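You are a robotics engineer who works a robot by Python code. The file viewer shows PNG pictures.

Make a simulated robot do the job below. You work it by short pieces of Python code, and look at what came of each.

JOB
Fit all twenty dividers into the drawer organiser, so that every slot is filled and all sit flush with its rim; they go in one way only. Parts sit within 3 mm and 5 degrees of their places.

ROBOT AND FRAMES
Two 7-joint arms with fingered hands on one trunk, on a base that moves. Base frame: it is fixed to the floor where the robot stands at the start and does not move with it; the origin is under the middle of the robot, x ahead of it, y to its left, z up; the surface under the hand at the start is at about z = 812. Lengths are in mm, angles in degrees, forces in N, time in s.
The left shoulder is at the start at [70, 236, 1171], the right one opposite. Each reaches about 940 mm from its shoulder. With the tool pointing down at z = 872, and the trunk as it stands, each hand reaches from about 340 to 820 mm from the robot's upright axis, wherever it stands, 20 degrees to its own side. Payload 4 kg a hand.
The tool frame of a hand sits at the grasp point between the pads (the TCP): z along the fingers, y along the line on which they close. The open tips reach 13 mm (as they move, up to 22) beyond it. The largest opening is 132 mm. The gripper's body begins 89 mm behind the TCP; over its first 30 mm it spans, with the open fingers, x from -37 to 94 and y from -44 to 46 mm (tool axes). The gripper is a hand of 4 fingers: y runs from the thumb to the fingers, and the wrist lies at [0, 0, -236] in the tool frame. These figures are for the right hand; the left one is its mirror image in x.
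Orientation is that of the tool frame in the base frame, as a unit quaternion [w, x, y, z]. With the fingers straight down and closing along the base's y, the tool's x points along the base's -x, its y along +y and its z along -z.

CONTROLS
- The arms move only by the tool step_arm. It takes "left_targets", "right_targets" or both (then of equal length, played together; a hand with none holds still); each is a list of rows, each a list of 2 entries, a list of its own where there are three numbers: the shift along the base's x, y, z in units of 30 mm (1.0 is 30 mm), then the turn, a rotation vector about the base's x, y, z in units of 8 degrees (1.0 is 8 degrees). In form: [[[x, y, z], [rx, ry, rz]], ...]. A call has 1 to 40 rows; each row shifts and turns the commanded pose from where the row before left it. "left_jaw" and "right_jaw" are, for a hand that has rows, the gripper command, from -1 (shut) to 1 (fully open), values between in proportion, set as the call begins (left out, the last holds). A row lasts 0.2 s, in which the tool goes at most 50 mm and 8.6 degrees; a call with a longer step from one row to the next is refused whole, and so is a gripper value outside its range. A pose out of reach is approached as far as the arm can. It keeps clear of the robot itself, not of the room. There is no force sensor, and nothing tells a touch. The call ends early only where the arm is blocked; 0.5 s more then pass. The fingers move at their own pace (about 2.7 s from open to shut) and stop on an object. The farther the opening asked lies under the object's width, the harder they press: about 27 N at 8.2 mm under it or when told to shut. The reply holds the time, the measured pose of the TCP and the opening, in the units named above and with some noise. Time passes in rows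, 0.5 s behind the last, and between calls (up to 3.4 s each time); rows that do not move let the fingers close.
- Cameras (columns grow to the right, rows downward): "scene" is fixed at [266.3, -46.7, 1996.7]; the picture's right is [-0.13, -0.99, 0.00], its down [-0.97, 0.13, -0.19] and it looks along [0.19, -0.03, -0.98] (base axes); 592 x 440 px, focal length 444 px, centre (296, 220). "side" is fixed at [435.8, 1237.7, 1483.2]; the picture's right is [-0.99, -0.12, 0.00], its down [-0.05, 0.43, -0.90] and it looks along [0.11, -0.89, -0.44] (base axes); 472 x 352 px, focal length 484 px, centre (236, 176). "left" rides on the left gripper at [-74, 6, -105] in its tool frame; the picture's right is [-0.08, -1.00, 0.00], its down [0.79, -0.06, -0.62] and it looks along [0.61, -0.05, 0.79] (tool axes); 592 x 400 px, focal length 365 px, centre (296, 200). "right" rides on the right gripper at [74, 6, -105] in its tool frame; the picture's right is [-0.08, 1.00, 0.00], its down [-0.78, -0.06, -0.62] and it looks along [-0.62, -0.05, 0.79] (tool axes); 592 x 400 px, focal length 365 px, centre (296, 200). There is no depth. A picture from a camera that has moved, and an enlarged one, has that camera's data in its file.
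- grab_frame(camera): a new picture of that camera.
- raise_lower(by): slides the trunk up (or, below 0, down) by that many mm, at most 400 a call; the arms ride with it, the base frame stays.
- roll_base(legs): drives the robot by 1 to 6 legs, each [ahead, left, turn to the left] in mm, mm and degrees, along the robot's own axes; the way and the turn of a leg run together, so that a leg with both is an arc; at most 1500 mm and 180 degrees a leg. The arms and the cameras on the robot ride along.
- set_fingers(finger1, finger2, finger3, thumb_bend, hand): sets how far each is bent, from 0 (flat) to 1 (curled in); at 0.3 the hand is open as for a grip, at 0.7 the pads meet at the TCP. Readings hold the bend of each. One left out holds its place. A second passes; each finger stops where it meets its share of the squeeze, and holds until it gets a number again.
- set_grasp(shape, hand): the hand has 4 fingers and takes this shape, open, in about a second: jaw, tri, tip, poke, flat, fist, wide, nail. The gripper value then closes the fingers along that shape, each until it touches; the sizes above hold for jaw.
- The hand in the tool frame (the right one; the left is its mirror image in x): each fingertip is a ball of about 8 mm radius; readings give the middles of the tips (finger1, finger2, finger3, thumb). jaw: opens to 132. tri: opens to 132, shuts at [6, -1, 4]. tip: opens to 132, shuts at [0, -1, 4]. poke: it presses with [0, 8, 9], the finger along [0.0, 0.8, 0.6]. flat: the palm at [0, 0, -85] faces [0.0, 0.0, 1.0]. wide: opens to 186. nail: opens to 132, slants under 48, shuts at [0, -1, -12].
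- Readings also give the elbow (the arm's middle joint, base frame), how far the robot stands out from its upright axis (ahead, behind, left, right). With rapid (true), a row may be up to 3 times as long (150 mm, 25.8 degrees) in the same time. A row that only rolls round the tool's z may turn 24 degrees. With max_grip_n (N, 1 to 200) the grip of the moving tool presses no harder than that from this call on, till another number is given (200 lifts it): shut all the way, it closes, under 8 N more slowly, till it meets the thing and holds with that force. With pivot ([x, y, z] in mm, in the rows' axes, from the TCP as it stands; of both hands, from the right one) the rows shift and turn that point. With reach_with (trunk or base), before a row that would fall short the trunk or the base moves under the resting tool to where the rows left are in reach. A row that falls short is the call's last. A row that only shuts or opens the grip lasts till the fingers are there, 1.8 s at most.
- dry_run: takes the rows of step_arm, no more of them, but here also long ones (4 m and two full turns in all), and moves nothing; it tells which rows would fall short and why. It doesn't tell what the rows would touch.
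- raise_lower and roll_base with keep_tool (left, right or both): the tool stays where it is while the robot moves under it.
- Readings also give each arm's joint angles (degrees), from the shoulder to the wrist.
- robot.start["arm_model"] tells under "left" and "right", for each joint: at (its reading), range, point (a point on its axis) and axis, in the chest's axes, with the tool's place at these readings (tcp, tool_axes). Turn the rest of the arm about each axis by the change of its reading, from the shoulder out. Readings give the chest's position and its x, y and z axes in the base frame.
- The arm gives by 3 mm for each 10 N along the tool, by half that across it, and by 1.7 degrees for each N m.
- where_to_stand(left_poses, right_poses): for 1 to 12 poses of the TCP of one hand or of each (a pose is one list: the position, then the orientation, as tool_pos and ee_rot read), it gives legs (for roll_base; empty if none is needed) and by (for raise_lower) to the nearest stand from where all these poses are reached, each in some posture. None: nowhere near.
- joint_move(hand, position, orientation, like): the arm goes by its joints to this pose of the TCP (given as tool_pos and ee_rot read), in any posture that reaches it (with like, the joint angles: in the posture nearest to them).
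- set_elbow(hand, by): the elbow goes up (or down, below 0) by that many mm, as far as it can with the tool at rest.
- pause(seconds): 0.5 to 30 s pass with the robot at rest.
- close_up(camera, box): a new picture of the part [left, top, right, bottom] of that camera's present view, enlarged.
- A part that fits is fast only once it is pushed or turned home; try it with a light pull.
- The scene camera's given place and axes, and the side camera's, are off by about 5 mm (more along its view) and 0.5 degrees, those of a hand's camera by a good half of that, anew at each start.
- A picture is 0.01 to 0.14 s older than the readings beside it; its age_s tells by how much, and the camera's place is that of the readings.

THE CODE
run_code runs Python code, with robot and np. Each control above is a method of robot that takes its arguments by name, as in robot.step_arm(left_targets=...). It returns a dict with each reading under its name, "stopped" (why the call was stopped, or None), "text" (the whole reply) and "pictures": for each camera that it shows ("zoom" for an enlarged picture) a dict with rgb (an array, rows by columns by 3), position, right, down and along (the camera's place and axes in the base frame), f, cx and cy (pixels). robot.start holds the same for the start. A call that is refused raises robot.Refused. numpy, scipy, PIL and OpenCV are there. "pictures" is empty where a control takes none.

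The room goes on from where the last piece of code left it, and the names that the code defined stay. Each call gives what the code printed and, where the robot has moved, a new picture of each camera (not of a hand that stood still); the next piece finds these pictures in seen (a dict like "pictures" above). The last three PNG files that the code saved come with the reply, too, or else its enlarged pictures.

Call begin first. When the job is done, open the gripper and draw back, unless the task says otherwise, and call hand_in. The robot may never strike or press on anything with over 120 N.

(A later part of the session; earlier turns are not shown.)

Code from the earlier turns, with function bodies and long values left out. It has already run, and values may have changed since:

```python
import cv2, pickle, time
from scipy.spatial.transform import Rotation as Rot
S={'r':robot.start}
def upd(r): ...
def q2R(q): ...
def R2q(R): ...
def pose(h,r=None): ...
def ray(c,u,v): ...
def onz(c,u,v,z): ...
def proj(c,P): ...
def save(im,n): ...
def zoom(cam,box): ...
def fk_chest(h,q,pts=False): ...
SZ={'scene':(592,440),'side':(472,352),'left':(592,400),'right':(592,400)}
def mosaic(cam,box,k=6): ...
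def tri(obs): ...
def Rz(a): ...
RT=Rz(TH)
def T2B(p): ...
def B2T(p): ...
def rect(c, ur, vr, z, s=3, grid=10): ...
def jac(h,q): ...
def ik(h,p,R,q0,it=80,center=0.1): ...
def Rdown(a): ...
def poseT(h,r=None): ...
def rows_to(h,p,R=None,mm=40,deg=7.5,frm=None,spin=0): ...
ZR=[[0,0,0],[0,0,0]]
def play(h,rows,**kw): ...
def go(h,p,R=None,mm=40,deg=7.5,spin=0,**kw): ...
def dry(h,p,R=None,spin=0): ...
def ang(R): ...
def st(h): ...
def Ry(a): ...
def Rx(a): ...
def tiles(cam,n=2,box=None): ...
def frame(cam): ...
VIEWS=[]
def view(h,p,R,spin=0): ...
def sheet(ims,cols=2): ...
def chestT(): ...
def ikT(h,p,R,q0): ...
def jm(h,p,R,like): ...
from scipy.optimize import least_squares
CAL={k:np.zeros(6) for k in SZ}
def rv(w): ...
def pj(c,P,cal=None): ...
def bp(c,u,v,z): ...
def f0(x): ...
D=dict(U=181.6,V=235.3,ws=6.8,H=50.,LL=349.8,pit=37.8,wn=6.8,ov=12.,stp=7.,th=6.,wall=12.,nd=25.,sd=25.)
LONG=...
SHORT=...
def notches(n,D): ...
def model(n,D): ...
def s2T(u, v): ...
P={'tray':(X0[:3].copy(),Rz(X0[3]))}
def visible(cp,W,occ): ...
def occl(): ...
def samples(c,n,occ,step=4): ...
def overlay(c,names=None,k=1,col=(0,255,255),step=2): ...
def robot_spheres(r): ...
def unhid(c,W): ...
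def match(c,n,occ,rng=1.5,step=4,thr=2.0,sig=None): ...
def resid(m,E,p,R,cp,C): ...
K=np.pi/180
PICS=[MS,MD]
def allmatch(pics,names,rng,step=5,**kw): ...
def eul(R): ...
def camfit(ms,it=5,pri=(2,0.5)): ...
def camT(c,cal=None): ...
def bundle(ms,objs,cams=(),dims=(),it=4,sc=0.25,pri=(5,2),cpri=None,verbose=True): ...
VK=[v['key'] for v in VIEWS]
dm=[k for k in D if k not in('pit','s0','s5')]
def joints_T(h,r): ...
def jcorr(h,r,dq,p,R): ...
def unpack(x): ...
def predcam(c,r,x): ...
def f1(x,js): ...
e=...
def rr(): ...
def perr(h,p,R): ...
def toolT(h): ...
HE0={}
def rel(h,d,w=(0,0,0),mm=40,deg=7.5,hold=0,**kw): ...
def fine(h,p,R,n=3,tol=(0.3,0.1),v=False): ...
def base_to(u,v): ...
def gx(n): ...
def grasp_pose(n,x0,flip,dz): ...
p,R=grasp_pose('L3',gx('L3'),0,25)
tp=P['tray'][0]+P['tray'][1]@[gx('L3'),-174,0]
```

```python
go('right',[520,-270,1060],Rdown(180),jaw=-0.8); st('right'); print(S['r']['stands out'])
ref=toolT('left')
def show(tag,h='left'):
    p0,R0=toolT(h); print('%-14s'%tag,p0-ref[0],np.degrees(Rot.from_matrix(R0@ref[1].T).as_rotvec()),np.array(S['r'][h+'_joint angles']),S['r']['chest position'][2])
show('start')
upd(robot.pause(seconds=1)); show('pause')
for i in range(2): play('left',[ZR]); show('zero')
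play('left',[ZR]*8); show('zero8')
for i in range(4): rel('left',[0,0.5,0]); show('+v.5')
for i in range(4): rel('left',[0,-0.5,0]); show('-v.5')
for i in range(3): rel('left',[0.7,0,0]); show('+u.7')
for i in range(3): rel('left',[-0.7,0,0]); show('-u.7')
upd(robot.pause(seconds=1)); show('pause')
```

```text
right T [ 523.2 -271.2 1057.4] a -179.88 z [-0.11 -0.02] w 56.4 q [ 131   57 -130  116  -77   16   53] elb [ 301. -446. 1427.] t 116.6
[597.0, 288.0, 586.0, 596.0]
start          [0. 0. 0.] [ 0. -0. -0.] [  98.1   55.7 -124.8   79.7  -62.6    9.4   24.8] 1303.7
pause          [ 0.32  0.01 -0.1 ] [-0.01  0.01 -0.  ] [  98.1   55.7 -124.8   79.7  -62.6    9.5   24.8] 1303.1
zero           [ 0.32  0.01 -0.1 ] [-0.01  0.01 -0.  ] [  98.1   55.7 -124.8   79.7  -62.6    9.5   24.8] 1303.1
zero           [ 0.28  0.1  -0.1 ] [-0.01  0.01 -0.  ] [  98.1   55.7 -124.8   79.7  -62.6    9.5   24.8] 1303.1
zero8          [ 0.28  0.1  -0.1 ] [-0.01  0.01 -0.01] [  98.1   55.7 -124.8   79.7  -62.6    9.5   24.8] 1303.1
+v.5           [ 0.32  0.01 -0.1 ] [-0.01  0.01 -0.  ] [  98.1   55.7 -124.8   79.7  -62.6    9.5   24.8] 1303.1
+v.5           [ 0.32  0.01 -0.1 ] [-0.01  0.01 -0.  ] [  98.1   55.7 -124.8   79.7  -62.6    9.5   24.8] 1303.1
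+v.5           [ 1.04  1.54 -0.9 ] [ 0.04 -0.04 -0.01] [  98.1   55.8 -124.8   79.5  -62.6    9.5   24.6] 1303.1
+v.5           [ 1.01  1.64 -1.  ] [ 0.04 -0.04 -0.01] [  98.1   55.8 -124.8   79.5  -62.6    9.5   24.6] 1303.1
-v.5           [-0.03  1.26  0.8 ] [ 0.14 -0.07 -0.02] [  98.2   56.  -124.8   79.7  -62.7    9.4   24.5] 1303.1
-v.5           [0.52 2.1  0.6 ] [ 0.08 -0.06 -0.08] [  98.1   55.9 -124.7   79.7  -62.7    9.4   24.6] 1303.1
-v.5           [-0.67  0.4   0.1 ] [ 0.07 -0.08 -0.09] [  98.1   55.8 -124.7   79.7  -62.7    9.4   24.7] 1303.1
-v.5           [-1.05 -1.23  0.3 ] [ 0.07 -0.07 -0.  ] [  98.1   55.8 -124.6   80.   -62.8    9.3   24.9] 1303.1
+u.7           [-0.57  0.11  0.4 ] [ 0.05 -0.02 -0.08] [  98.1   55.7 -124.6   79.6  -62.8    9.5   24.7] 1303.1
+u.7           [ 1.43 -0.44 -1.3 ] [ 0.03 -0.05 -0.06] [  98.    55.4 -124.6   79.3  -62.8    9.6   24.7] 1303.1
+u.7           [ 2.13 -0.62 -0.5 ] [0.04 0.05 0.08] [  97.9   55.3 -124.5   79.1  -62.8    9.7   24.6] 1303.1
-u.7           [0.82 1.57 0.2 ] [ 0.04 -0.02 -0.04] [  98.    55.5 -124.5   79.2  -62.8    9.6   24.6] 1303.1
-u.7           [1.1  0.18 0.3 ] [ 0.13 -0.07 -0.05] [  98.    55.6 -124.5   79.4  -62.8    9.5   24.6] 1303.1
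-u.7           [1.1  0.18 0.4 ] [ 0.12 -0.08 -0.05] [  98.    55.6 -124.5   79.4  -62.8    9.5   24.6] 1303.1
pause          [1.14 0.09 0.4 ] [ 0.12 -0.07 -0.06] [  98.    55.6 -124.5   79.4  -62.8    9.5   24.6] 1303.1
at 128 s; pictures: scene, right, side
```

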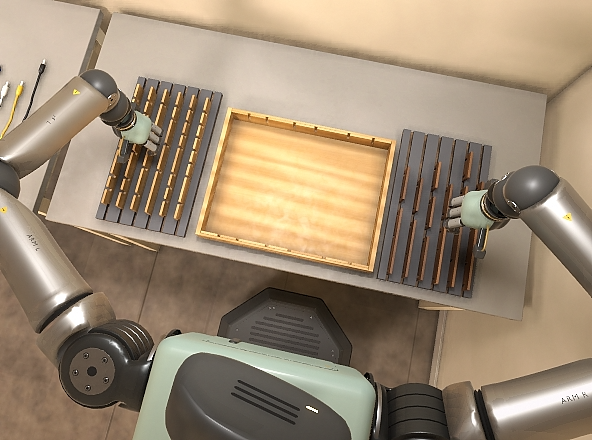

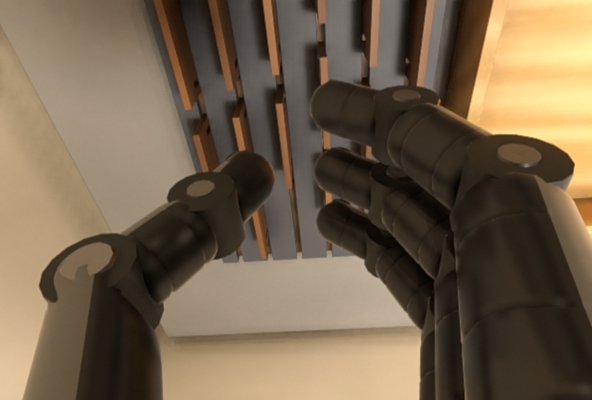

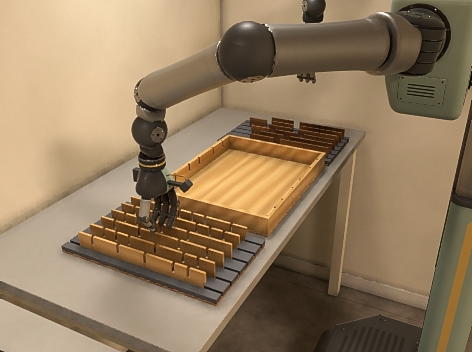

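```python
cmd=np.zeros(3)
def t_(d,n=1,hold=0,tag=''):
    global cmd
    d=np.array(d,float); play('left',[[list(map(float,T2B(d)/n/30)),[0,0,0]]]*n+[ZR]*hold); cmd=cmd+d
    p0,R0=toolT('left'); print('%-12s'%tag,p0-ref[0]-cmd,np.degrees(Rot.from_matrix(R0@ref[1].T).as_rotvec()),S['r']['chest position'][2])
for k in range(3):
    t_([0,0,9],tag='up9')
    for i in range(3): t_([0,0,-3],tag='dn3')
for k in range(3):
    t_([0,0,9],tag='up9')
    for i in range(3): t_([0,0,-3],n=6,tag='dn3 slow')
for k in range(2):
    t_([0,0,9],tag='up9')
    for i in range(3): t_([0,0,-3],n=1,hold=6,tag='dn3 hold')
```

```text
up9          [ 0.01 -0.63  1.7 ] [ 0.06 -0.14 -0.05] 1303.1
dn3          [ 0.97 -0.93  0.1 ] [ 0.1  -0.05  0.03] 1303.1
dn3          [ 0.27 -0.75  0.  ] [ 0.1  -0.09 -0.06] 1303.1
dn3          [ 0.7  -1.66  0.2 ] [ 0.09  0.01 -0.08] 1303.1
up9          [-1.27  0.29  1.5 ] [ 0.23 -0.01 -0.05] 1303.1
dn3          [-1.43  0.13  0.1 ] [ 0.08 -0.04 -0.06] 1303.1
dn3          [-1.11 -1.35 -0.1 ] [ 0.14  0.01 -0.05] 1303.1
dn3          [-0.34 -0.23 -0.5 ] [0.02 0.05 0.03] 1303.1
up9          [-1.92  1.22 -0.1 ] [ 0.19 -0.04 -0.07] 1303.1
dn3          [-2.09  0.21  0.4 ] [ 0.06  0.03 -0.02] 1303.1
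dn3          [-0.25  1.29  0.1 ] [ 0.12 -0.01  0.06] 1303.1
dn3          [0.05 0.76 1.6 ] [ 0.13 -0.09  0.  ] 1303.1
up9          [ 0.12 -0.91 -1.7 ] [ 0.1   0.01 -0.04] 1303.1
dn3 slow     [-0.16 -1.33 -1.5 ] [ 0.12 -0.11 -0.13] 1303.1
dn3 slow     [-0.17 -1.02  0.4 ] [ 0.15 -0.   -0.06] 1303.1
dn3 slow     [-0.62 -0.65  0.8 ] [ 0.08 -0.05 -0.06] 1303.1
up9          [ 0.62 -0.84 -0.9 ] [ 0.15 -0.05 -0.09] 1303.2
dn3 slow     [-0.14 -0.79  0.5 ] [ 0.09 -0.12 -0.  ] 1303.4
dn3 slow     [-1.51 -0.54  0.2 ] [ 0.07 -0.12 -0.03] 1303.4
dn3 slow     [-0.63 -0.01  0.7 ] [0.05 0.03 0.02] 1303.4
up9          [-2.39  0.74 -0.7 ] [ 0.08 -0.09 -0.11] 1303.4
dn3 slow     [-0.67 -1.09 -0.8 ] [ 0.07 -0.15 -0.07] 1303.4
dn3 slow     [ 0.98 -0.07 -0.3 ] [0.1  0.01 0.06] 1303.4
dn3 slow     [ 1.02 -1.65  0.  ] [ 0.16 -0.03 -0.03] 1303.4
up9          [-0.59 -0.42  0.1 ] [ 0.07 -0.11 -0.02] 1300.1
dn3 hold     [ 0.04 -0.41  0.5 ] [0.04 0.01 0.02] 1300.2
dn3 hold     [-0.81 -0.71  0.9 ] [ 0.05 -0.11  0.01] 1300.2
dn3 hold     [-0.05 -0.76 -0.5 ] [ 0.03  0.02 -0.12] 1300.2
up9          [-0.85 -1.79  0.1 ] [ 0.02 -0.08  0.02] 1300.2
dn3 hold     [-0.16 -1.33 -1.5 ] [ 0.13 -0.06 -0.06] 1300.2
dn3 hold     [-0.44 -1.75  0.1 ] [ 0.17 -0.02  0.  ] 1300.2
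dn3 hold     [ 0.   -1.49 -0.2 ] [ 0.04 -0.02  0.1 ] 1300.2
at 161 s; pictures: scene, side
```

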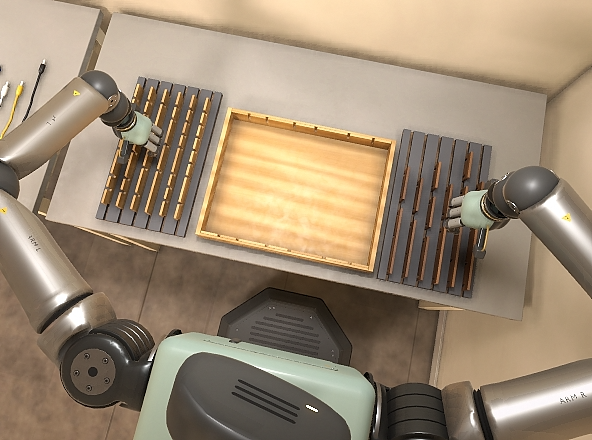

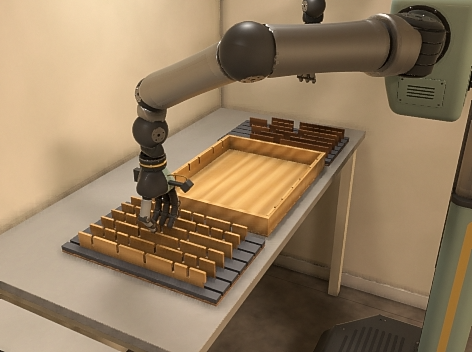

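```python
KEYN=[100]
def hview(h,n=2,box=None):
    KEYN[0]+=1; k=(h,KEYN[0]); CAL[k]=CAL[h].copy()
    ts=[frame(h)] if n==1 else tiles(h,n,box); r=rr()
    for t in ts: t['key']=k; t['r']=r
    return ts
def locate(ts,names,rs=((2.5,.7),(1.5,.3),(0.8,.15)),v=False):
    k=ts[0]['key']
    for rng,s_ in rs:
        ms=allmatch(ts,names,rng,step=3); sd=bundle(ms,[],[k],sc=s_,cpri=(1,0.1),verbose=v and rng<1)
    return sd
def tool_from_cam(c):
    h=c['cam']; p,C=camT(c); pn,Cn=camT(c,CAL[h]); pt=poseT(h,c['r'])[0]; Rt=camT(c,np.zeros(6))[1]@HE0[h].T
    dR=C@Cn.T; return p+dR@(pt-pn),dR@Rt
def t_(d,n=1,hold=0,tag=''):
    global cmd
    d=np.array(d,float); play('left',[[list(map(float,T2B(d)/n/30)),[0,0,0]]]*n+[ZR]*hold); cmd=cmd+d
    p0,R0=toolT('left'); ts=hview('left',1); sd=locate(ts,list(LONG)); p1,R1=tool_from_cam(ts[0])
    print('%-8s'%tag,'read',p0-ref[0]-cmd,np.degrees(Rot.from_matrix(R0@ref[1].T).as_rotvec()),'seen',p1-ref[0]-cmd,np.degrees(Rot.from_matrix(R1@ref[1].T).as_rotvec()))
for k in range(2):
    t_([0,0,9],tag='up9')
    for i in range(3): t_([0,0,-3],tag='dn3')
for i in range(3): t_([0,0.5,0],tag='+v')
for i in range(3): t_([0,-0.5,0],tag='-v')
for i in range(3): t_([0.5,0,0],tag='+u')
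for i in range(3): t_([-0.5,0,0],tag='-u')
```

```text
up9      read [ 0.06 -2.85 -0.6 ] [ 0.18 -0.08 -0.08] seen [ 0.48 -2.56 -0.25] [ 0.09 -0.11 -0.05]
dn3      read [ 1.27 -1.46 -0.3 ] [ 0.16 -0.02 -0.05] seen [ 1.14 -0.41 -0.5 ] [ 0.09 -0.06 -0.05]
dn3      read [ 1.35 -1.11  0.1 ] [ 0.04  0.   -0.07] seen [ 0.15 -0.51 -0.  ] [ 0.09 -0.03 -0.05]
dn3      read [ 0.84 -2.35  1.1 ] [ 0.08 -0.06 -0.02] seen [ 0.78 -1.9   0.89] [ 0.1  -0.05 -0.04]
up9      read [-0.61 -2.45  1.4 ] [ 0.09 -0.06 -0.02] seen [ 0.21 -1.92  0.94] [ 0.09 -0.1  -0.04]
dn3      read [ 0.03 -1.26  1.3 ] [ 0.08 -0.05  0.03] seen [-0.42 -0.92  1.57] [ 0.05 -0.05 -0.08]
dn3      read [ 0.58 -1.92  1.9 ] [ 0.05  0.06 -0.05] seen [ 0.33 -2.53  2.06] [ 0.07 -0.03 -0.05]
dn3      read [0.78 0.49 0.2 ] [ 0.09 -0.05 -0.1 ] seen [ 0.52  0.33 -1.52] [ 0.09 -0.01 -0.05]
+v       read [ 0.72 -0.14  0.5 ] [ 0.09 -0.08 -0.1 ] seen [ 0.48 -0.42 -1.18] [ 0.09 -0.05 -0.06]
+v       read [ 0.78 -0.51  0.5 ] [ 0.08 -0.08 -0.1 ] seen [ 0.54 -0.78 -1.17] [ 0.08 -0.05 -0.05]
+v       read [ 0.92 -1.7   0.  ] [ 0.12 -0.04 -0.07] seen [ 0.07 -2.76  0.34] [ 0.07 -0.06 -0.05]
-v       read [-0.87 -1.53 -0.5 ] [ 0.07 -0.03 -0.03] seen [-2.15 -1.53 -0.46] [ 0.08 -0.04 -0.05]
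-v       read [ 0.26 -0.94 -1.3 ] [ 0.08  0.01 -0.06] seen [ 0.63 -0.59 -1.99] [ 0.07 -0.06 -0.04]
-v       read [ 0.17 -0.47 -1.3 ] [ 0.09  0.02 -0.07] seen [ 0.59 -0.16 -2.03] [ 0.08 -0.05 -0.05]
+u       read [-0.83 -2.03 -3.1 ] [ 0.07  0.02 -0.01] seen [ 0.1  -1.44 -2.87] [ 0.1  -0.05 -0.06]
+u       read [ 0.06 -0.58 -0.9 ] [ 0.11 -0.09 -0.1 ] seen [-0.37  0.4  -1.87] [ 0.08 -0.06 -0.04]
+u       read [ 0.93 -1.15 -0.3 ] [-0.   -0.03 -0.08] seen [ 0.28  0.13 -0.34] [ 0.06 -0.07 -0.06]
-u       read [-0.29 -0.81  0.5 ] [0.04 0.03 0.08] seen [-1.16 -0.5  -0.43] [ 0.08 -0.05 -0.05]
-u       read [-1.07 -1.37 -0.6 ] [ 0.15 -0.01 -0.1 ] seen [-0.53 -0.87 -0.88] [ 0.08 -0.05 -0.05]
-u       read [-0.57 -1.37 -0.5 ] [ 0.14 -0.02 -0.09] seen [-0.06 -0.83 -0.75] [ 0.07 -0.07 -0.05]
at 171 s; pictures: scene, side
```

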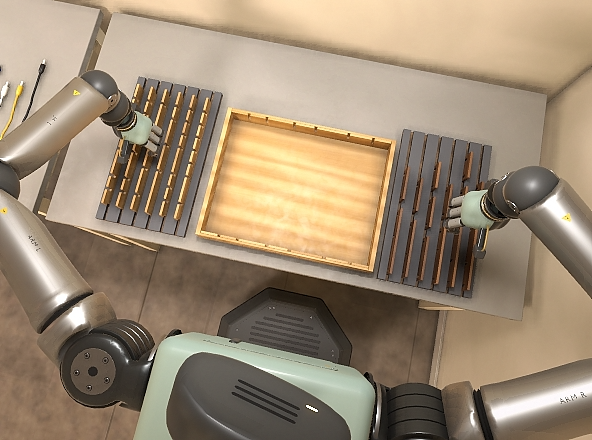

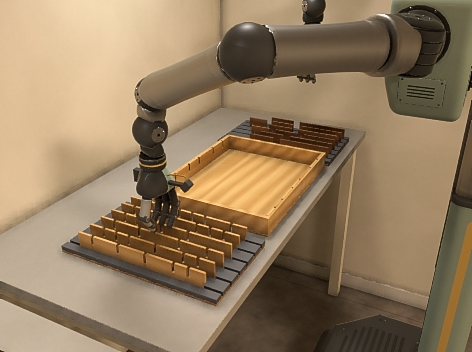

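```python
def seen_(tag,h='left',names=None):
    p0,R0=toolT(h); ts=hview(h,1); sd=locate(ts,names or list(LONG)); p1,R1=tool_from_cam(ts[0])
    print('%-8s'%tag,'read',p0-ref[0],'seen',p1-ref[0],np.degrees(Rot.from_matrix(R1@ref[1].T).as_rotvec()),S['r']['chest position'],S['r']['clock'])
seen_('0')
for b in[10,-3,-3,-2,-1,-1,5,-5]:
    upd(robot.raise_lower(by=b)); seen_('tr%+d'%b)
play('left',[ZR]); seen_('zero')
upd(robot.raise_lower(by=6)); seen_('tr+6')
play('left',[ZR]); seen_('zero')
rel('left',[0,0,-6]); seen_('arm-6')
rel('left',[0,0,0],[0,0,0.2]); seen_('yaw+.2')
rel('left',[0,0,0],[0,0,-0.2]); seen_('yaw-.2')
rel('left',[0,0,0],[0,0,0.05]); seen_('yaw+.05')
```

```text
0        read [-0.57 -1.37 -0.5 ] seen [-0.05 -0.83 -0.75] [ 0.07 -0.07 -0.05] [80.1, 42.6, 1300.2] 170.7
tr+10    read [ 1.49  0.   10.5 ] seen [ 1.49 -0.63 10.28] [ 0.08 -0.04 -0.06] [80.3, 42.2, 1311.6] 171.6
tr-3     read [ 0.85 -1.18  6.7 ] seen [1.19 0.24 7.06] [ 0.08 -0.07 -0.06] [80.1, 42.3, 1311.6] 172.4
tr-3     read [-0.47 -1.66  4.7 ] seen [ 0.35 -1.67  4.27] [ 0.06 -0.06 -0.05] [81.5, 42.9, 1306.5] 173.1
tr-2     read [ 0.16 -0.15  1.7 ] seen [-0.55  0.12  1.92] [ 0.07 -0.04 -0.07] [81.5, 42.8, 1306.5] 173.9
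tr-1     read [-0.92 -1.29  1.5 ] seen [-1.64 -1.75  1.27] [ 0.07 -0.06 -0.05] [81.4, 42.9, 1306.5] 174.6
tr-1     read [-0.2  -0.92 -0.1 ] seen [-0.65 -0.97 -0.55] [ 0.09  0.01 -0.06] [79.7, 41.8, 1305.0] 175.4
tr+5     read [-0.21 -0.61  5.7 ] seen [-0.19 -0.09  6.28] [ 0.08 -0.08 -0.06] [80.0, 43.3, 1307.4] 176.0
tr-5     read [ 0.79 -0.14  0.6 ] seen [ 1.34  0.03 -0.6 ] [ 0.09 -0.06 -0.05] [79.9, 42.1, 1302.7] 176.8
zero     read [ 0.54 -0.02  0.3 ] seen [ 0.96  0.18 -0.72] [ 0.08 -0.07 -0.04] [79.7, 42.3, 1302.8] 177.1
tr+6     read [ 0.82 -1.41  5.3 ] seen [ 1.04 -0.33  5.9 ] [ 0.08 -0.05 -0.06] [80.1, 41.6, 1306.9] 177.9
zero     read [ 0.95 -1.47  5.4 ] seen [ 1.27 -0.33  5.95] [ 0.08 -0.05 -0.05] [80.1, 41.6, 1306.9] 178.2
arm-6    read [ 1.18 -0.64 -0.8 ] seen [ 0.42 -0.39 -1.59] [ 0.07 -0.07 -0.08] [80.3, 41.6, 1306.9] 178.9
yaw+.2   read [ 1.22 -0.73 -0.5 ] seen [ 0.44 -0.46 -1.27] [ 0.08 -0.06 -0.06] [80.1, 41.6, 1306.9] 179.2
yaw-.2   read [ 1.18 -0.64 -0.5 ] seen [ 0.38 -0.37 -1.3 ] [ 0.08 -0.06 -0.06] [80.2, 41.6, 1306.9] 179.5
yaw+.05  read [ 1.18 -0.64 -0.5 ] seen [ 0.42 -0.36 -1.29] [ 0.08 -0.06 -0.06] [80.1, 41.6, 1306.9] 179.8
at 180 s; pictures: scene, right, side
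```

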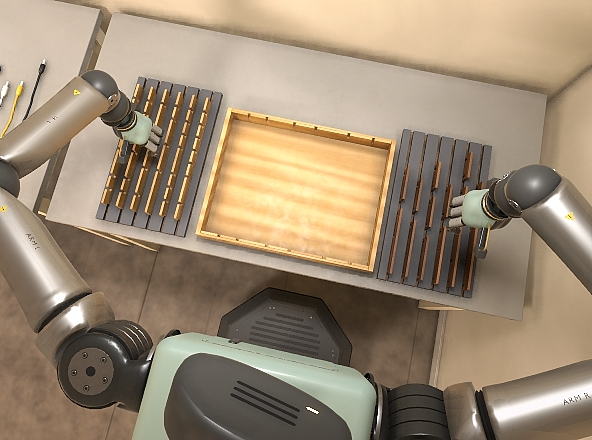

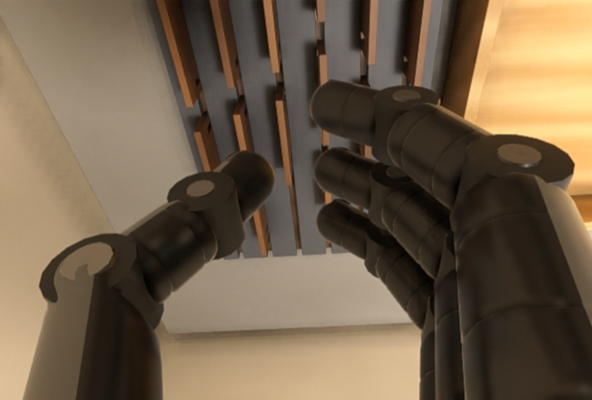

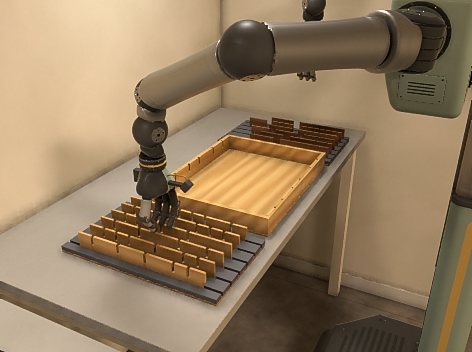

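```python
CMD={}
def resetC(h,var=1.0):
    p,R=toolT(h); CMD[h]=dict(p=p,R=R,var=var,varR=1.0)
def obsC(h,p,R,var=1.0):
    c=CMD[h]; g=c['var']/(c['var']+var); c['p']=c['p']+g*(p-c['p']); c['var']*=1-g
    g=c['varR']/(c['varR']+1); c['R']=rv(g*np.degrees(Rot.from_matrix(R@c['R'].T).as_rotvec()))@c['R']; c['varR']*=1-g
def mv(h,p=None,R=None,d=None,mm=40,deg=7.5,spin=0,hold=0,free=True,**kw):
    c=CMD[h]; p=c['p']+np.asarray(d,float) if d is not None else (c['p'] if p is None else np.asarray(p,float)); R=c['R'] if R is None else R
    rows=rows_to(h,p,R,mm,deg,frm=(c['p'],c['R']),spin=spin); L=np.linalg.norm(p-c['p'])
    r=play(h,rows+[ZR]*(hold+(2 if L>60 else 0)),**kw)
    c['p']=p.copy(); c['R']=R.copy(); c['var']+=0.005+(L*0.002)**2; c['varR']+=0.02+L*0.002
    pt,Rt=toolT(h); e=pt-p
    if r.get('stopped') or (free and np.linalg.norm(e)>6):
        print('!! move off',e,r.get('stopped')); resetC(h); raise RuntimeError('move off')
    if free and L>1.5: obsC(h,pt,Rt)
    return e
CMD['left']=dict(p=ref[0]+np.array([0.3,-0.7,-0.2]),R=rv([0.08,-0.06,-0.05])@ref[1],var=0.1,varR=0.1); resetC('right')
p,R=grasp_pose('L3',gx('L3'),0,12); print(mv('left',p,R))
p,R=grasp_pose('L3',gx('L3'),0,-4.5); print(mv('left',p,R,mm=8)); st('left')
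ts=hview('left',1); locate(ts,list(LONG),v=True); p1,R1=tool_from_cam(ts[0]); print(p1-p,np.degrees(Rot.from_matrix(R1@R.T).as_rotvec()))
px=pj(frame('side'),p); z=zoom('side',[px[0]-39,px[1]-35,px[0]+39,px[1]+24]); save(z['rgb'],'a.png')
```

```text
[-1.05 -0.51 -0.95]
[-0.28 -1.19  0.25]
left T [600.7 527.3 850.8] a 0.12 z [-0.04  0.23] w 14.7 q [  94   54 -124   77  -59    8   25] elb [ 351.  568. 1305.] t 181.9
n 420 med 0.041 inl 0.92
[-0.25 -0.09  0.26] [ 0.19 -0.12 -0.18]
at 182 s; pictures: scene, left, side, a.png
```

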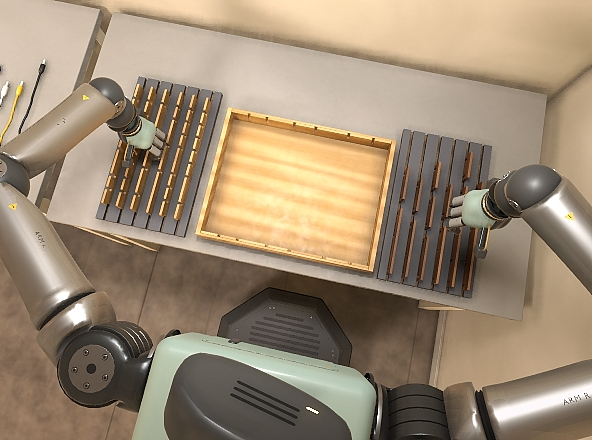

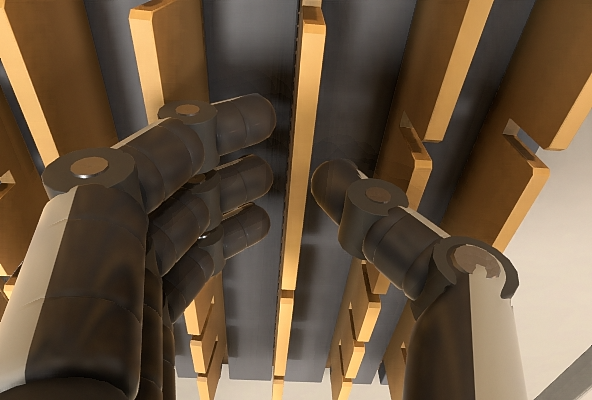

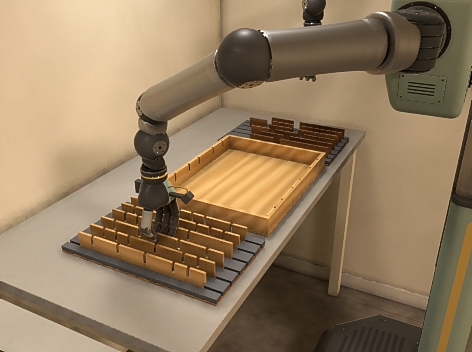

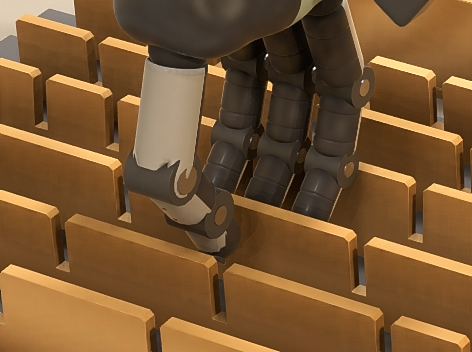

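```python
BASECAM={k:{**{a:b for a,b in robot.start['pictures'][k].items() if a!='rgb'},'cam':k} for k in('scene','side')}
def objpts(n):
    E,_=model(n,D); p,R=P[n]; return (np.concatenate([E[:,0],E[:,1],(E[:,0]+E[:,1])/2]))@R.T+p
def fixed_tiles(cam,W,k=6,pad=3):
    px=pj(BASECAM[cam],W); Wd,H=SZ[cam]; tw,th=Wd//k,H//k; out=[]; r=rr()
    px=px[(px[:,0]>0)&(px[:,0]<Wd)&(px[:,1]>0)&(px[:,1]<H)]
    while len(px) and len(out)<6:
        ax=0 if np.ptp(px[:,0])/tw>np.ptp(px[:,1])/th else 1; sz=np.array([tw,th])-2*pad
        m=px[:,ax]<px[:,ax].min()+sz[ax]; m&=px[:,1-ax]<px[m,1-ax].min()+sz[1-ax]
        c=(px[m].min(0)+px[m].max(0))/2; x=int(np.clip(c[0]-tw/2,0,Wd-tw)); y=int(np.clip(c[1]-th/2,0,H-th))
        z=dict(zoom(cam,[x,y,x+tw,y+th])); z['cam']=cam; z['r']=r; out.append(z); px=px[~m]
    return out
HELD={}
def attach(h,n):
    p,R=toolT(h); HELD[h]=dict(n=n,p=R.T@(P[n][0]-p),R=R.T@P[n][1])
def follow(h,tool=None):
    p,R=tool or toolT(h); g=HELD[h]; P[g['n']]=(p+R@g['p'],R@g['R'])
def fitobj(n,pics,rs=((3,1),(2,.5),(1.2,.25),(0.8,.15)),pri=(3,2),v=True):
    for rng,s_ in rs:
        ms=allmatch(pics,[n],rng,step=3); sd=bundle(ms,[n],sc=s_,pri=pri,verbose=False)
    if v:
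        o={}
        for m in ms: o.setdefault(m['c']['cam'],[]).append(m)
        print(' fit',n,{k:(sum(len(m['res']) for m in a),sum(m['tot'] for m in a),round(float(np.median(np.abs(np.concatenate([m['res'] for m in a])))),2)) for k,a in o.items()},'sd',sd)
    return ms
def relpose(n,to='tray'):
    p,R=P[n]; q,Q=P[to]; return Q.T@(p-q),eul(Q.T@R)
r=play('left',[ZR]*3,jaw=-1); print(r['left_grip_width'],r['left_fingertips'])
attach('left','L3')
mv('left',d=[0,0,25],mm=8,free=False); mv('left',d=[0,0,55],mm=15); follow('left'); st('left'); print(S['r']['left_fingertips'])
print(P['L3'][0],eul(P['L3'][1]))
ts=hview('left',2); locate(ts,[n for n in LONG if n!='L3'],v=True)
pics=fixed_tiles('scene',objpts('L3'))+fixed_tiles('side',objpts('L3'))
fitobj('L3',pics+ts); print(P['L3'][0],eul(P['L3'][1]))
save(sheet([cv2.resize(overlay(c,['L3']),(592,440)) for c in pics],3),'a.png')
```

```text
3.2 [[-22.9, 8.0, 5.0], [-0.3, 8.1, 4.5], [22.8, 7.7, 5.0], [0.7, -9.3, 3.0]]
left T [598.5 526.  932.4] a 0.00 z [-0.04  0.23] w 2.7 q [ 102   58 -120   83  -70    8   24] elb [ 331.  585. 1334.] t 188.9
[[-22.9, 8.0, 5.0], [-0.3, 8.1, 4.5], [23.8, 6.7, 4.5], [0.7, -9.3, 3.0]]
[598.7  528.43 937.05] [ 0.25 -0.09  0.15]
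n 426 med 0.038 inl 0.9
 fit L3 {'scene': (336, 342, 0.04), 'side': (410, 422, 0.08), 'left': (113, 113, 0.15)} sd [0.02 0.01 0.02 0.03 0.01 0.01]
[598.34 526.29 936.17] [0.72 0.64 4.68]
at 189 s; pictures: scene, left, side, a.png
```

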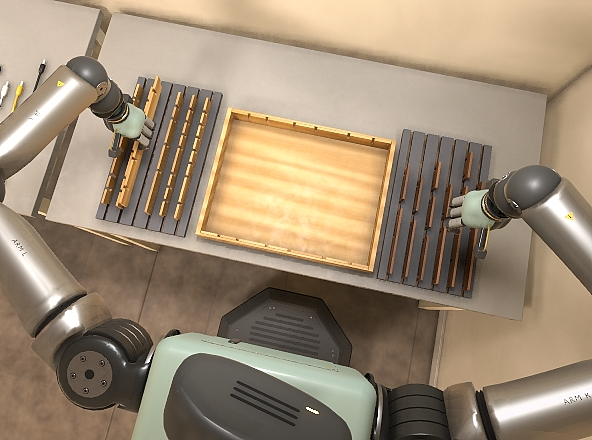

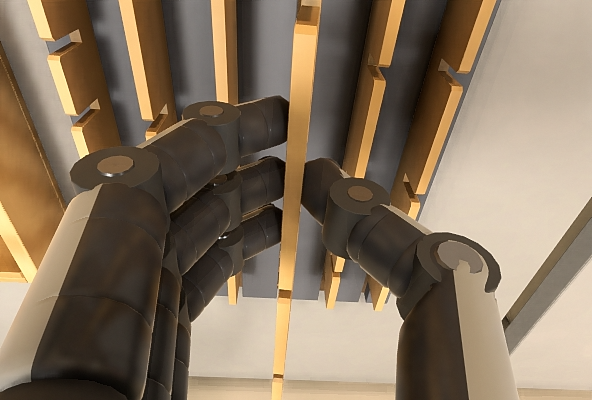

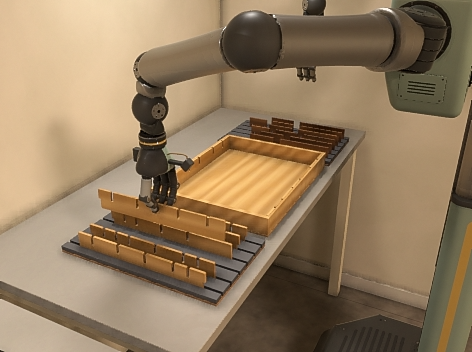

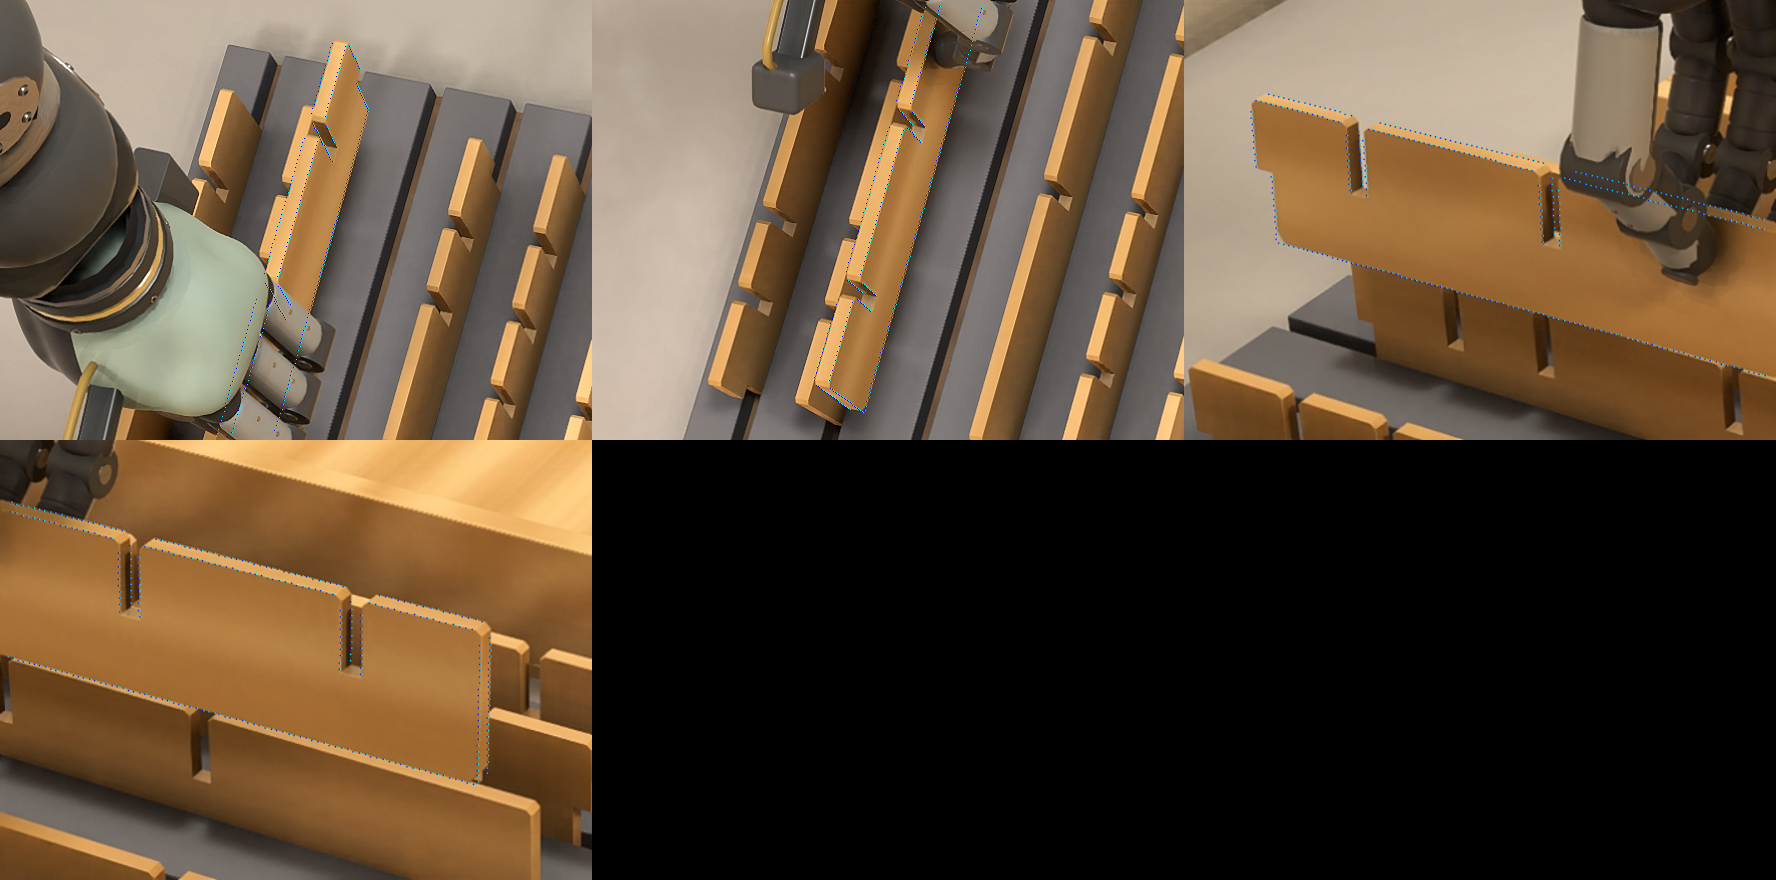

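```python
def near_objs(c,ex=()):
    out=[]
    for n in P:
        if n in ex: continue
        W=objpts(n); cp,C=camT(c); z=(W-cp)@C[:,2]; px=pj(c,W)
        if ((z>20)&(z<600)&(px[:,0]>0)&(px[:,0]<2*c['cx'])&(px[:,1]>0)&(px[:,1]<2*c['cy'])).any(): out.append(n)
    return out
LAST={}
def measure(h,rs=((3,1),(2,.5),(1.2,.25),(0.8,.15)),free=True,cams=('scene','side'),extra=(),v=True):
    n=HELD[h]['n']; follow(h); W=objpts(n)
    pics=[t for c in cams for t in fixed_tiles(c,W)]+list(extra); ts=hview(h,2); k=ts[0]['key']
    f=frame(h); f['key']=k; f['r']=rr(); stat=near_objs(f,[n]); keys=[k]+list({e['key'] for e in extra})
    for rng,s_ in rs:
        ms=allmatch(pics+ts,[n],rng,step=3); m2=allmatch(ts,stat,min(rng,2),step=4)
        if extra: m2+=allmatch(list(extra),[a for a in P if a!=n],min(rng,2),step=5)
        sd=bundle(ms+m2,[n],keys,sc=s_,pri=(3,2),cpri=(0.3,0.03),verbose=False)
    o={}
    for m in ms: o.setdefault(m['c']['cam'],[]).append(m)
    q={k_:(sum(int((np.abs(m['res'])<0.35).sum()) for m in a),sum(m['tot'] for m in a)) for k_,a in o.items()}
    p,R=tool_from_cam(f); HELD[h].update(p=R.T@(P[n][0]-p),R=R.T@P[n][1])
    if free: obsC(h,p,R,0.8)
    LAST.update(pics=pics,f=f,q=q,tool=(p,R),n=n,sd=sd[:6])
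    tp,tR=goal(n); e=tR.T@(P[n][0]-tp); ea=eul(tR.T@P[n][1])
    if v: print(' %s err'%n,e,'ypr',ea,q,'tool-cmd',p-CMD[h]['p'])
    return e,ea
GOAL={'L4':0,'L1':1,'L6':2,'L2':3,'L5':4,'L3':5}
def goal(n,off=(0,0,0)):
    p,R=P['tray']
    if n in LONG: q=np.array([0,D['s%d'%GOAL[n]],0]); Q=R
    else:
        s=SHORT[n][0]; q=np.array([(4.5-GOAL[n][0])*D['pit'],(D['s%d'%s[0]]+D['s%d'%s[-1]])/2,0]); Q=R@Rz(GOAL[n][1])
    return p+R@(q+np.array(off,float)),Q
def tool_for(h,p,R):
    g=HELD[h]; Rt=R@g['R'].T; return p-Rt@g['p'],Rt
def put(h,off,**kw): return mv(h,*tool_for(h,*goal(HELD[h]['n'],off)),**kw)
def shots(name='a.png',n=None):
    ims=[cv2.resize(overlay(c,[n or LAST['n']],step=4),(592,440)) for c in LAST['pics']]; save(sheet(ims,3 if len(ims)>4 else 2),name)
p,R=tool_from_cam(ts[0]); HELD['left'].update(p=R.T@(P['L3'][0]-p),R=R.T@P['L3'][1])
mv('right',[500,-300,1080]); st('right'); print(S['r']['stands out'])
p,R=tool_for('left',*goal('L3',[2.5,0,80])); print(dry('left',p,R))
put('left',[2.5,0,80],mm=25); st('left'); measure('left')
put('left',[2.5,0,57],mm=8); measure('left'); shots()
```

```text
right T [ 498.1 -301.5 1078.7] a -179.88 z [-0.11 -0.02] w 14.0 q [ 136   63 -132  119  -82   17   49] elb [ 266. -470. 1422.] t 190.3
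[594.0, 288.0, 593.0, 617.0]
every row is in reach
left T [582.4 -66.5 927.9] a -0.21 z [ 0.89 -4.5 ] w 2.9 q [  90  -10 -106   66  -71    7   77] elb [ 466.  212. 1305.] t 196.4
 L3 err [ 2.21 -2.3  76.72] ypr [ 0.72 -0.53  0.06] {'scene': (90, 92), 'side': (487, 506), 'left': (106, 108)} tool-cmd [ 0.24 -0.2  -0.18]
 L3 err [ 2.53  1.58 57.22] ypr [0.26 0.02 0.03] {'scene': (92, 94), 'side': (491, 513), 'left': (113, 115)} tool-cmd [ 0.38  0.79 -1.58]
at 197 s; pictures: scene, right, left, side, a.png
```

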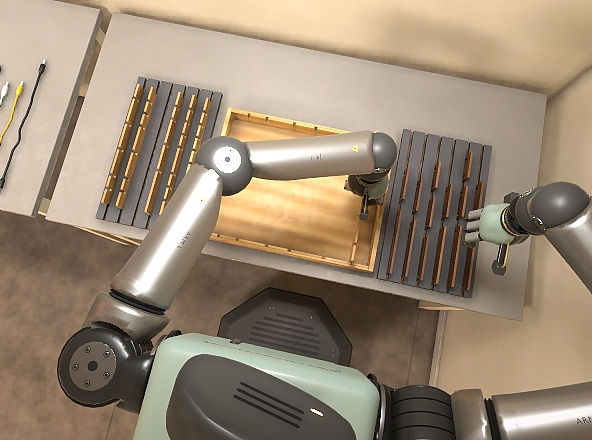

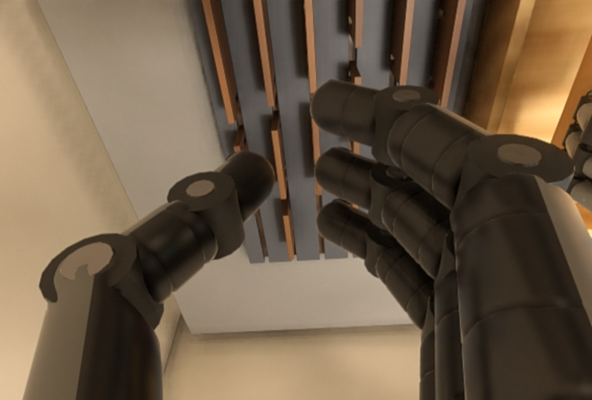

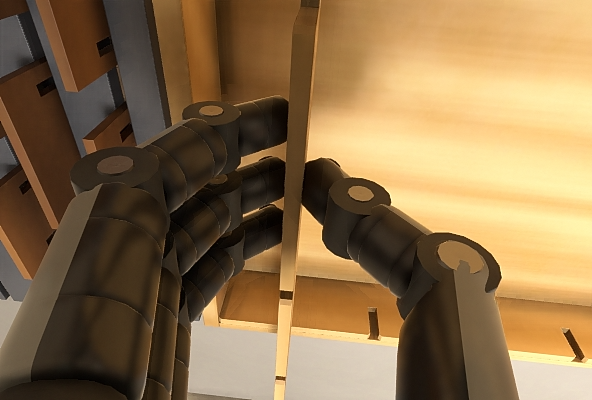

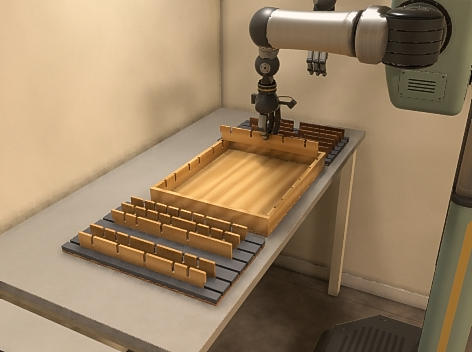

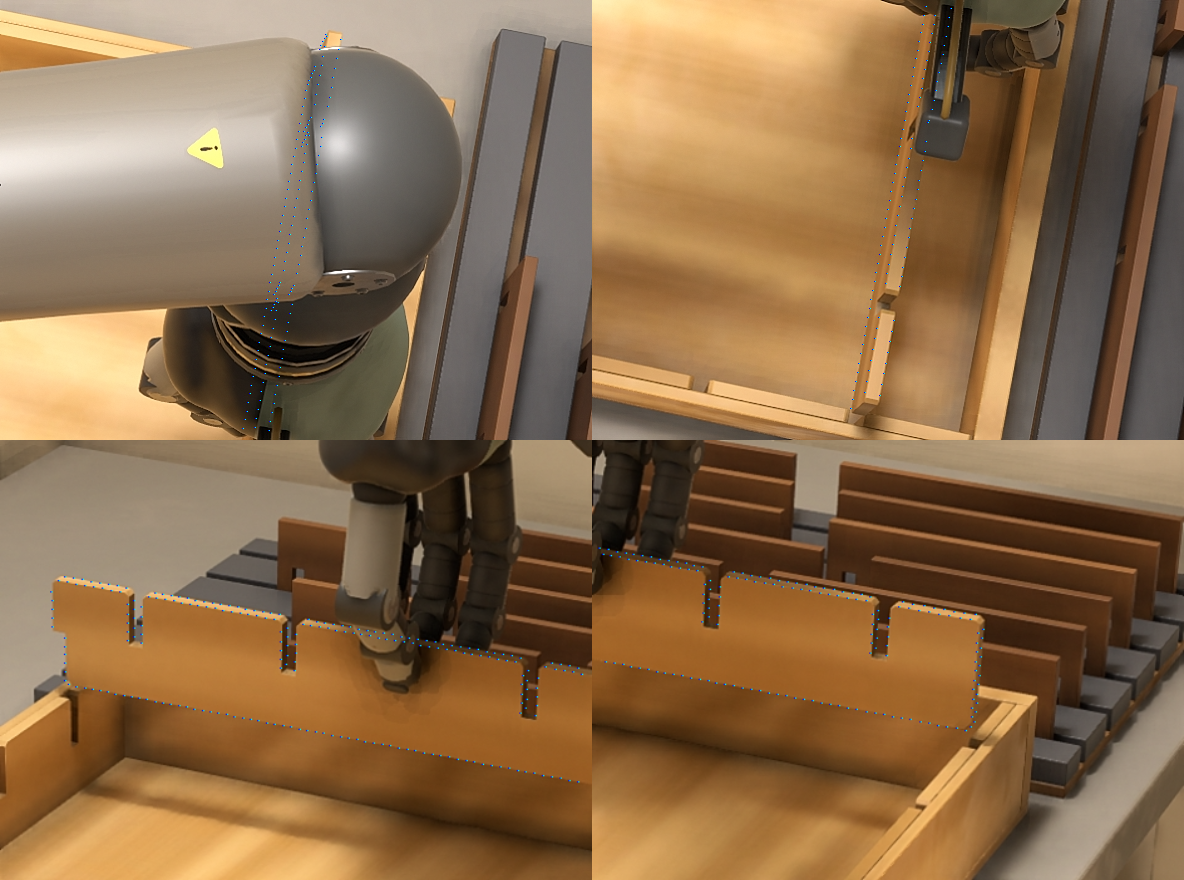

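```python
put('left',[2.5,0,60],mm=8); measure('left')
put('left',[2.5,0,54],mm=8); e,ea=measure('left')
if abs(e[1])<1.5 and abs(ea[0])<0.25:
    print(put('left',[2.5,0,39],mm=2,free=False)); measure('left',free=False); shots()
```

```text
L3 err [ 2.64  1.22 59.35] ypr [-0.24  0.05  0.08] {'scene': (91, 93), 'side': (485, 510), 'left': (112, 113)} tool-cmd [-0.68  0.36  1.41]
 L3 err [ 2.09  0.29 55.72] ypr [-0.25  0.12  0.09] {'scene': (91, 93), 'side': (482, 512), 'left': (107, 115)} tool-cmd [ 0.11  0.23 -0.98]
[ 0.85 -0.08  0.21]
 L3 err [ 3.58  0.5  37.62] ypr [ 0.01  0.1  -0.21] {'scene': (89, 92), 'side': (484, 500), 'left': (95, 115)} tool-cmd [0.38 0.16 0.5 ]
at 201 s; pictures: scene, left, side, a.png
```

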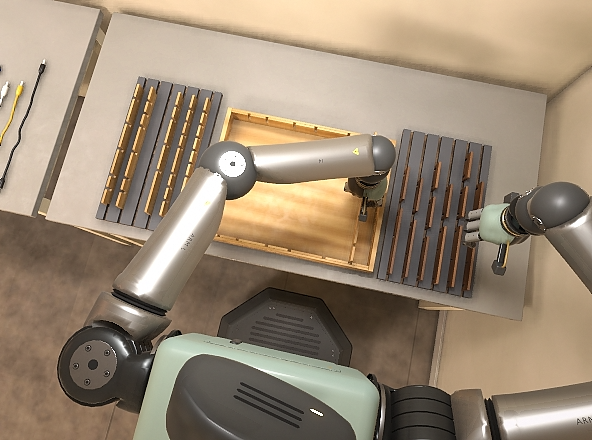

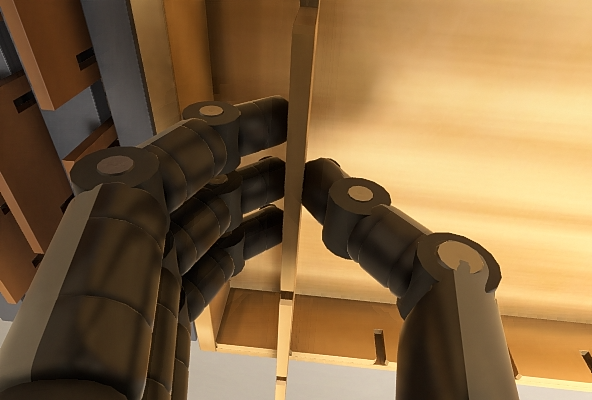

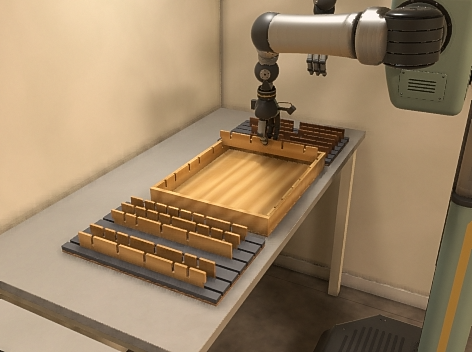

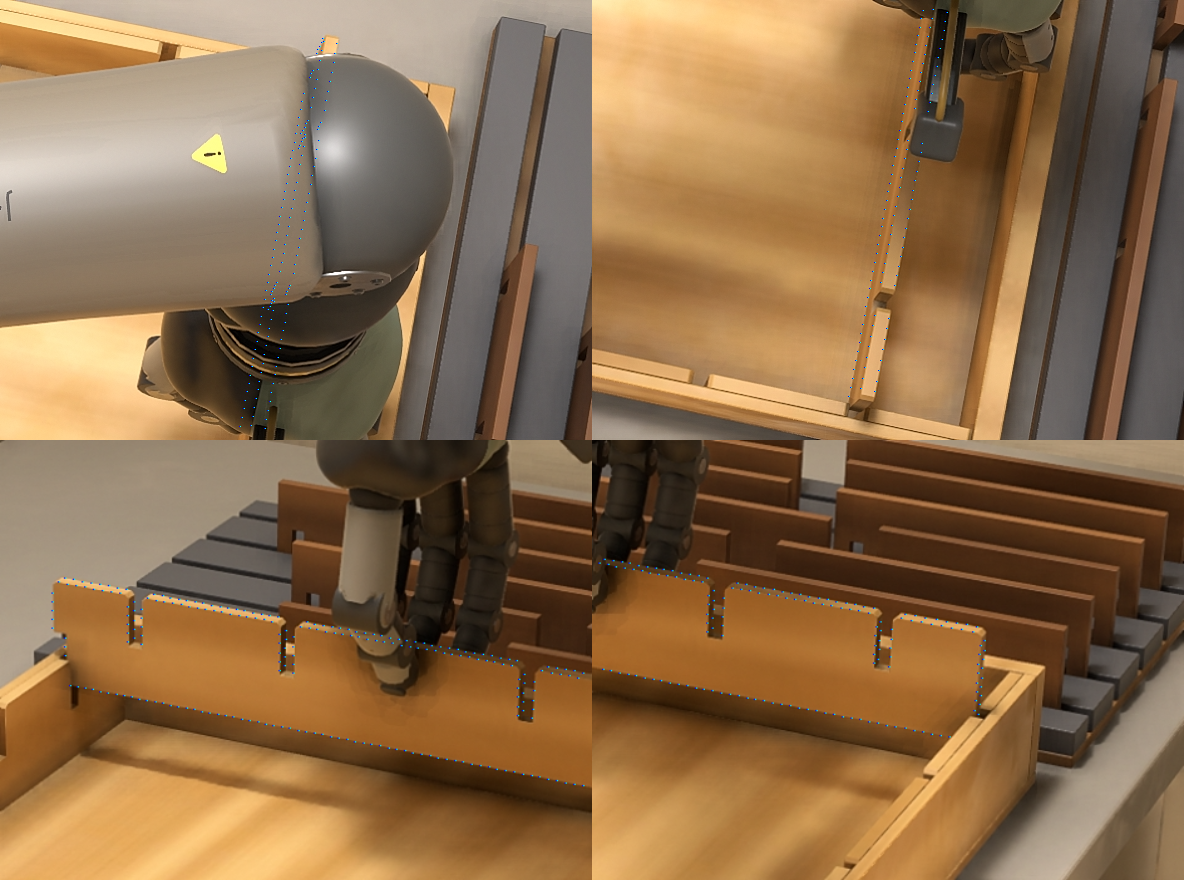

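```python
print(put('left',[-0.5,0,33],mm=2,free=False)); e,ea=measure('left',free=False)
print(mv('left',d=[0,0,-14],mm=2,free=False)); e,ea=measure('left',free=False); shots()
```

```text
[1.77 0.87 0.03]
 L3 err [ 0.4  -0.25 34.15] ypr [-0.09 -0.05  0.07] {'scene': (89, 91), 'side': (483, 500), 'left': (93, 115)} tool-cmd [1.62 0.61 0.58]
[1.24 1.75 1.93]
 L3 err [ 0.39 -0.25 20.19] ypr [-0.02 -0.   -0.19] {'scene': (83, 89), 'side': (412, 482), 'left': (89, 110)} tool-cmd [1.41 1.41 1.85]
at 203 s; pictures: scene, left, side, a.png
```

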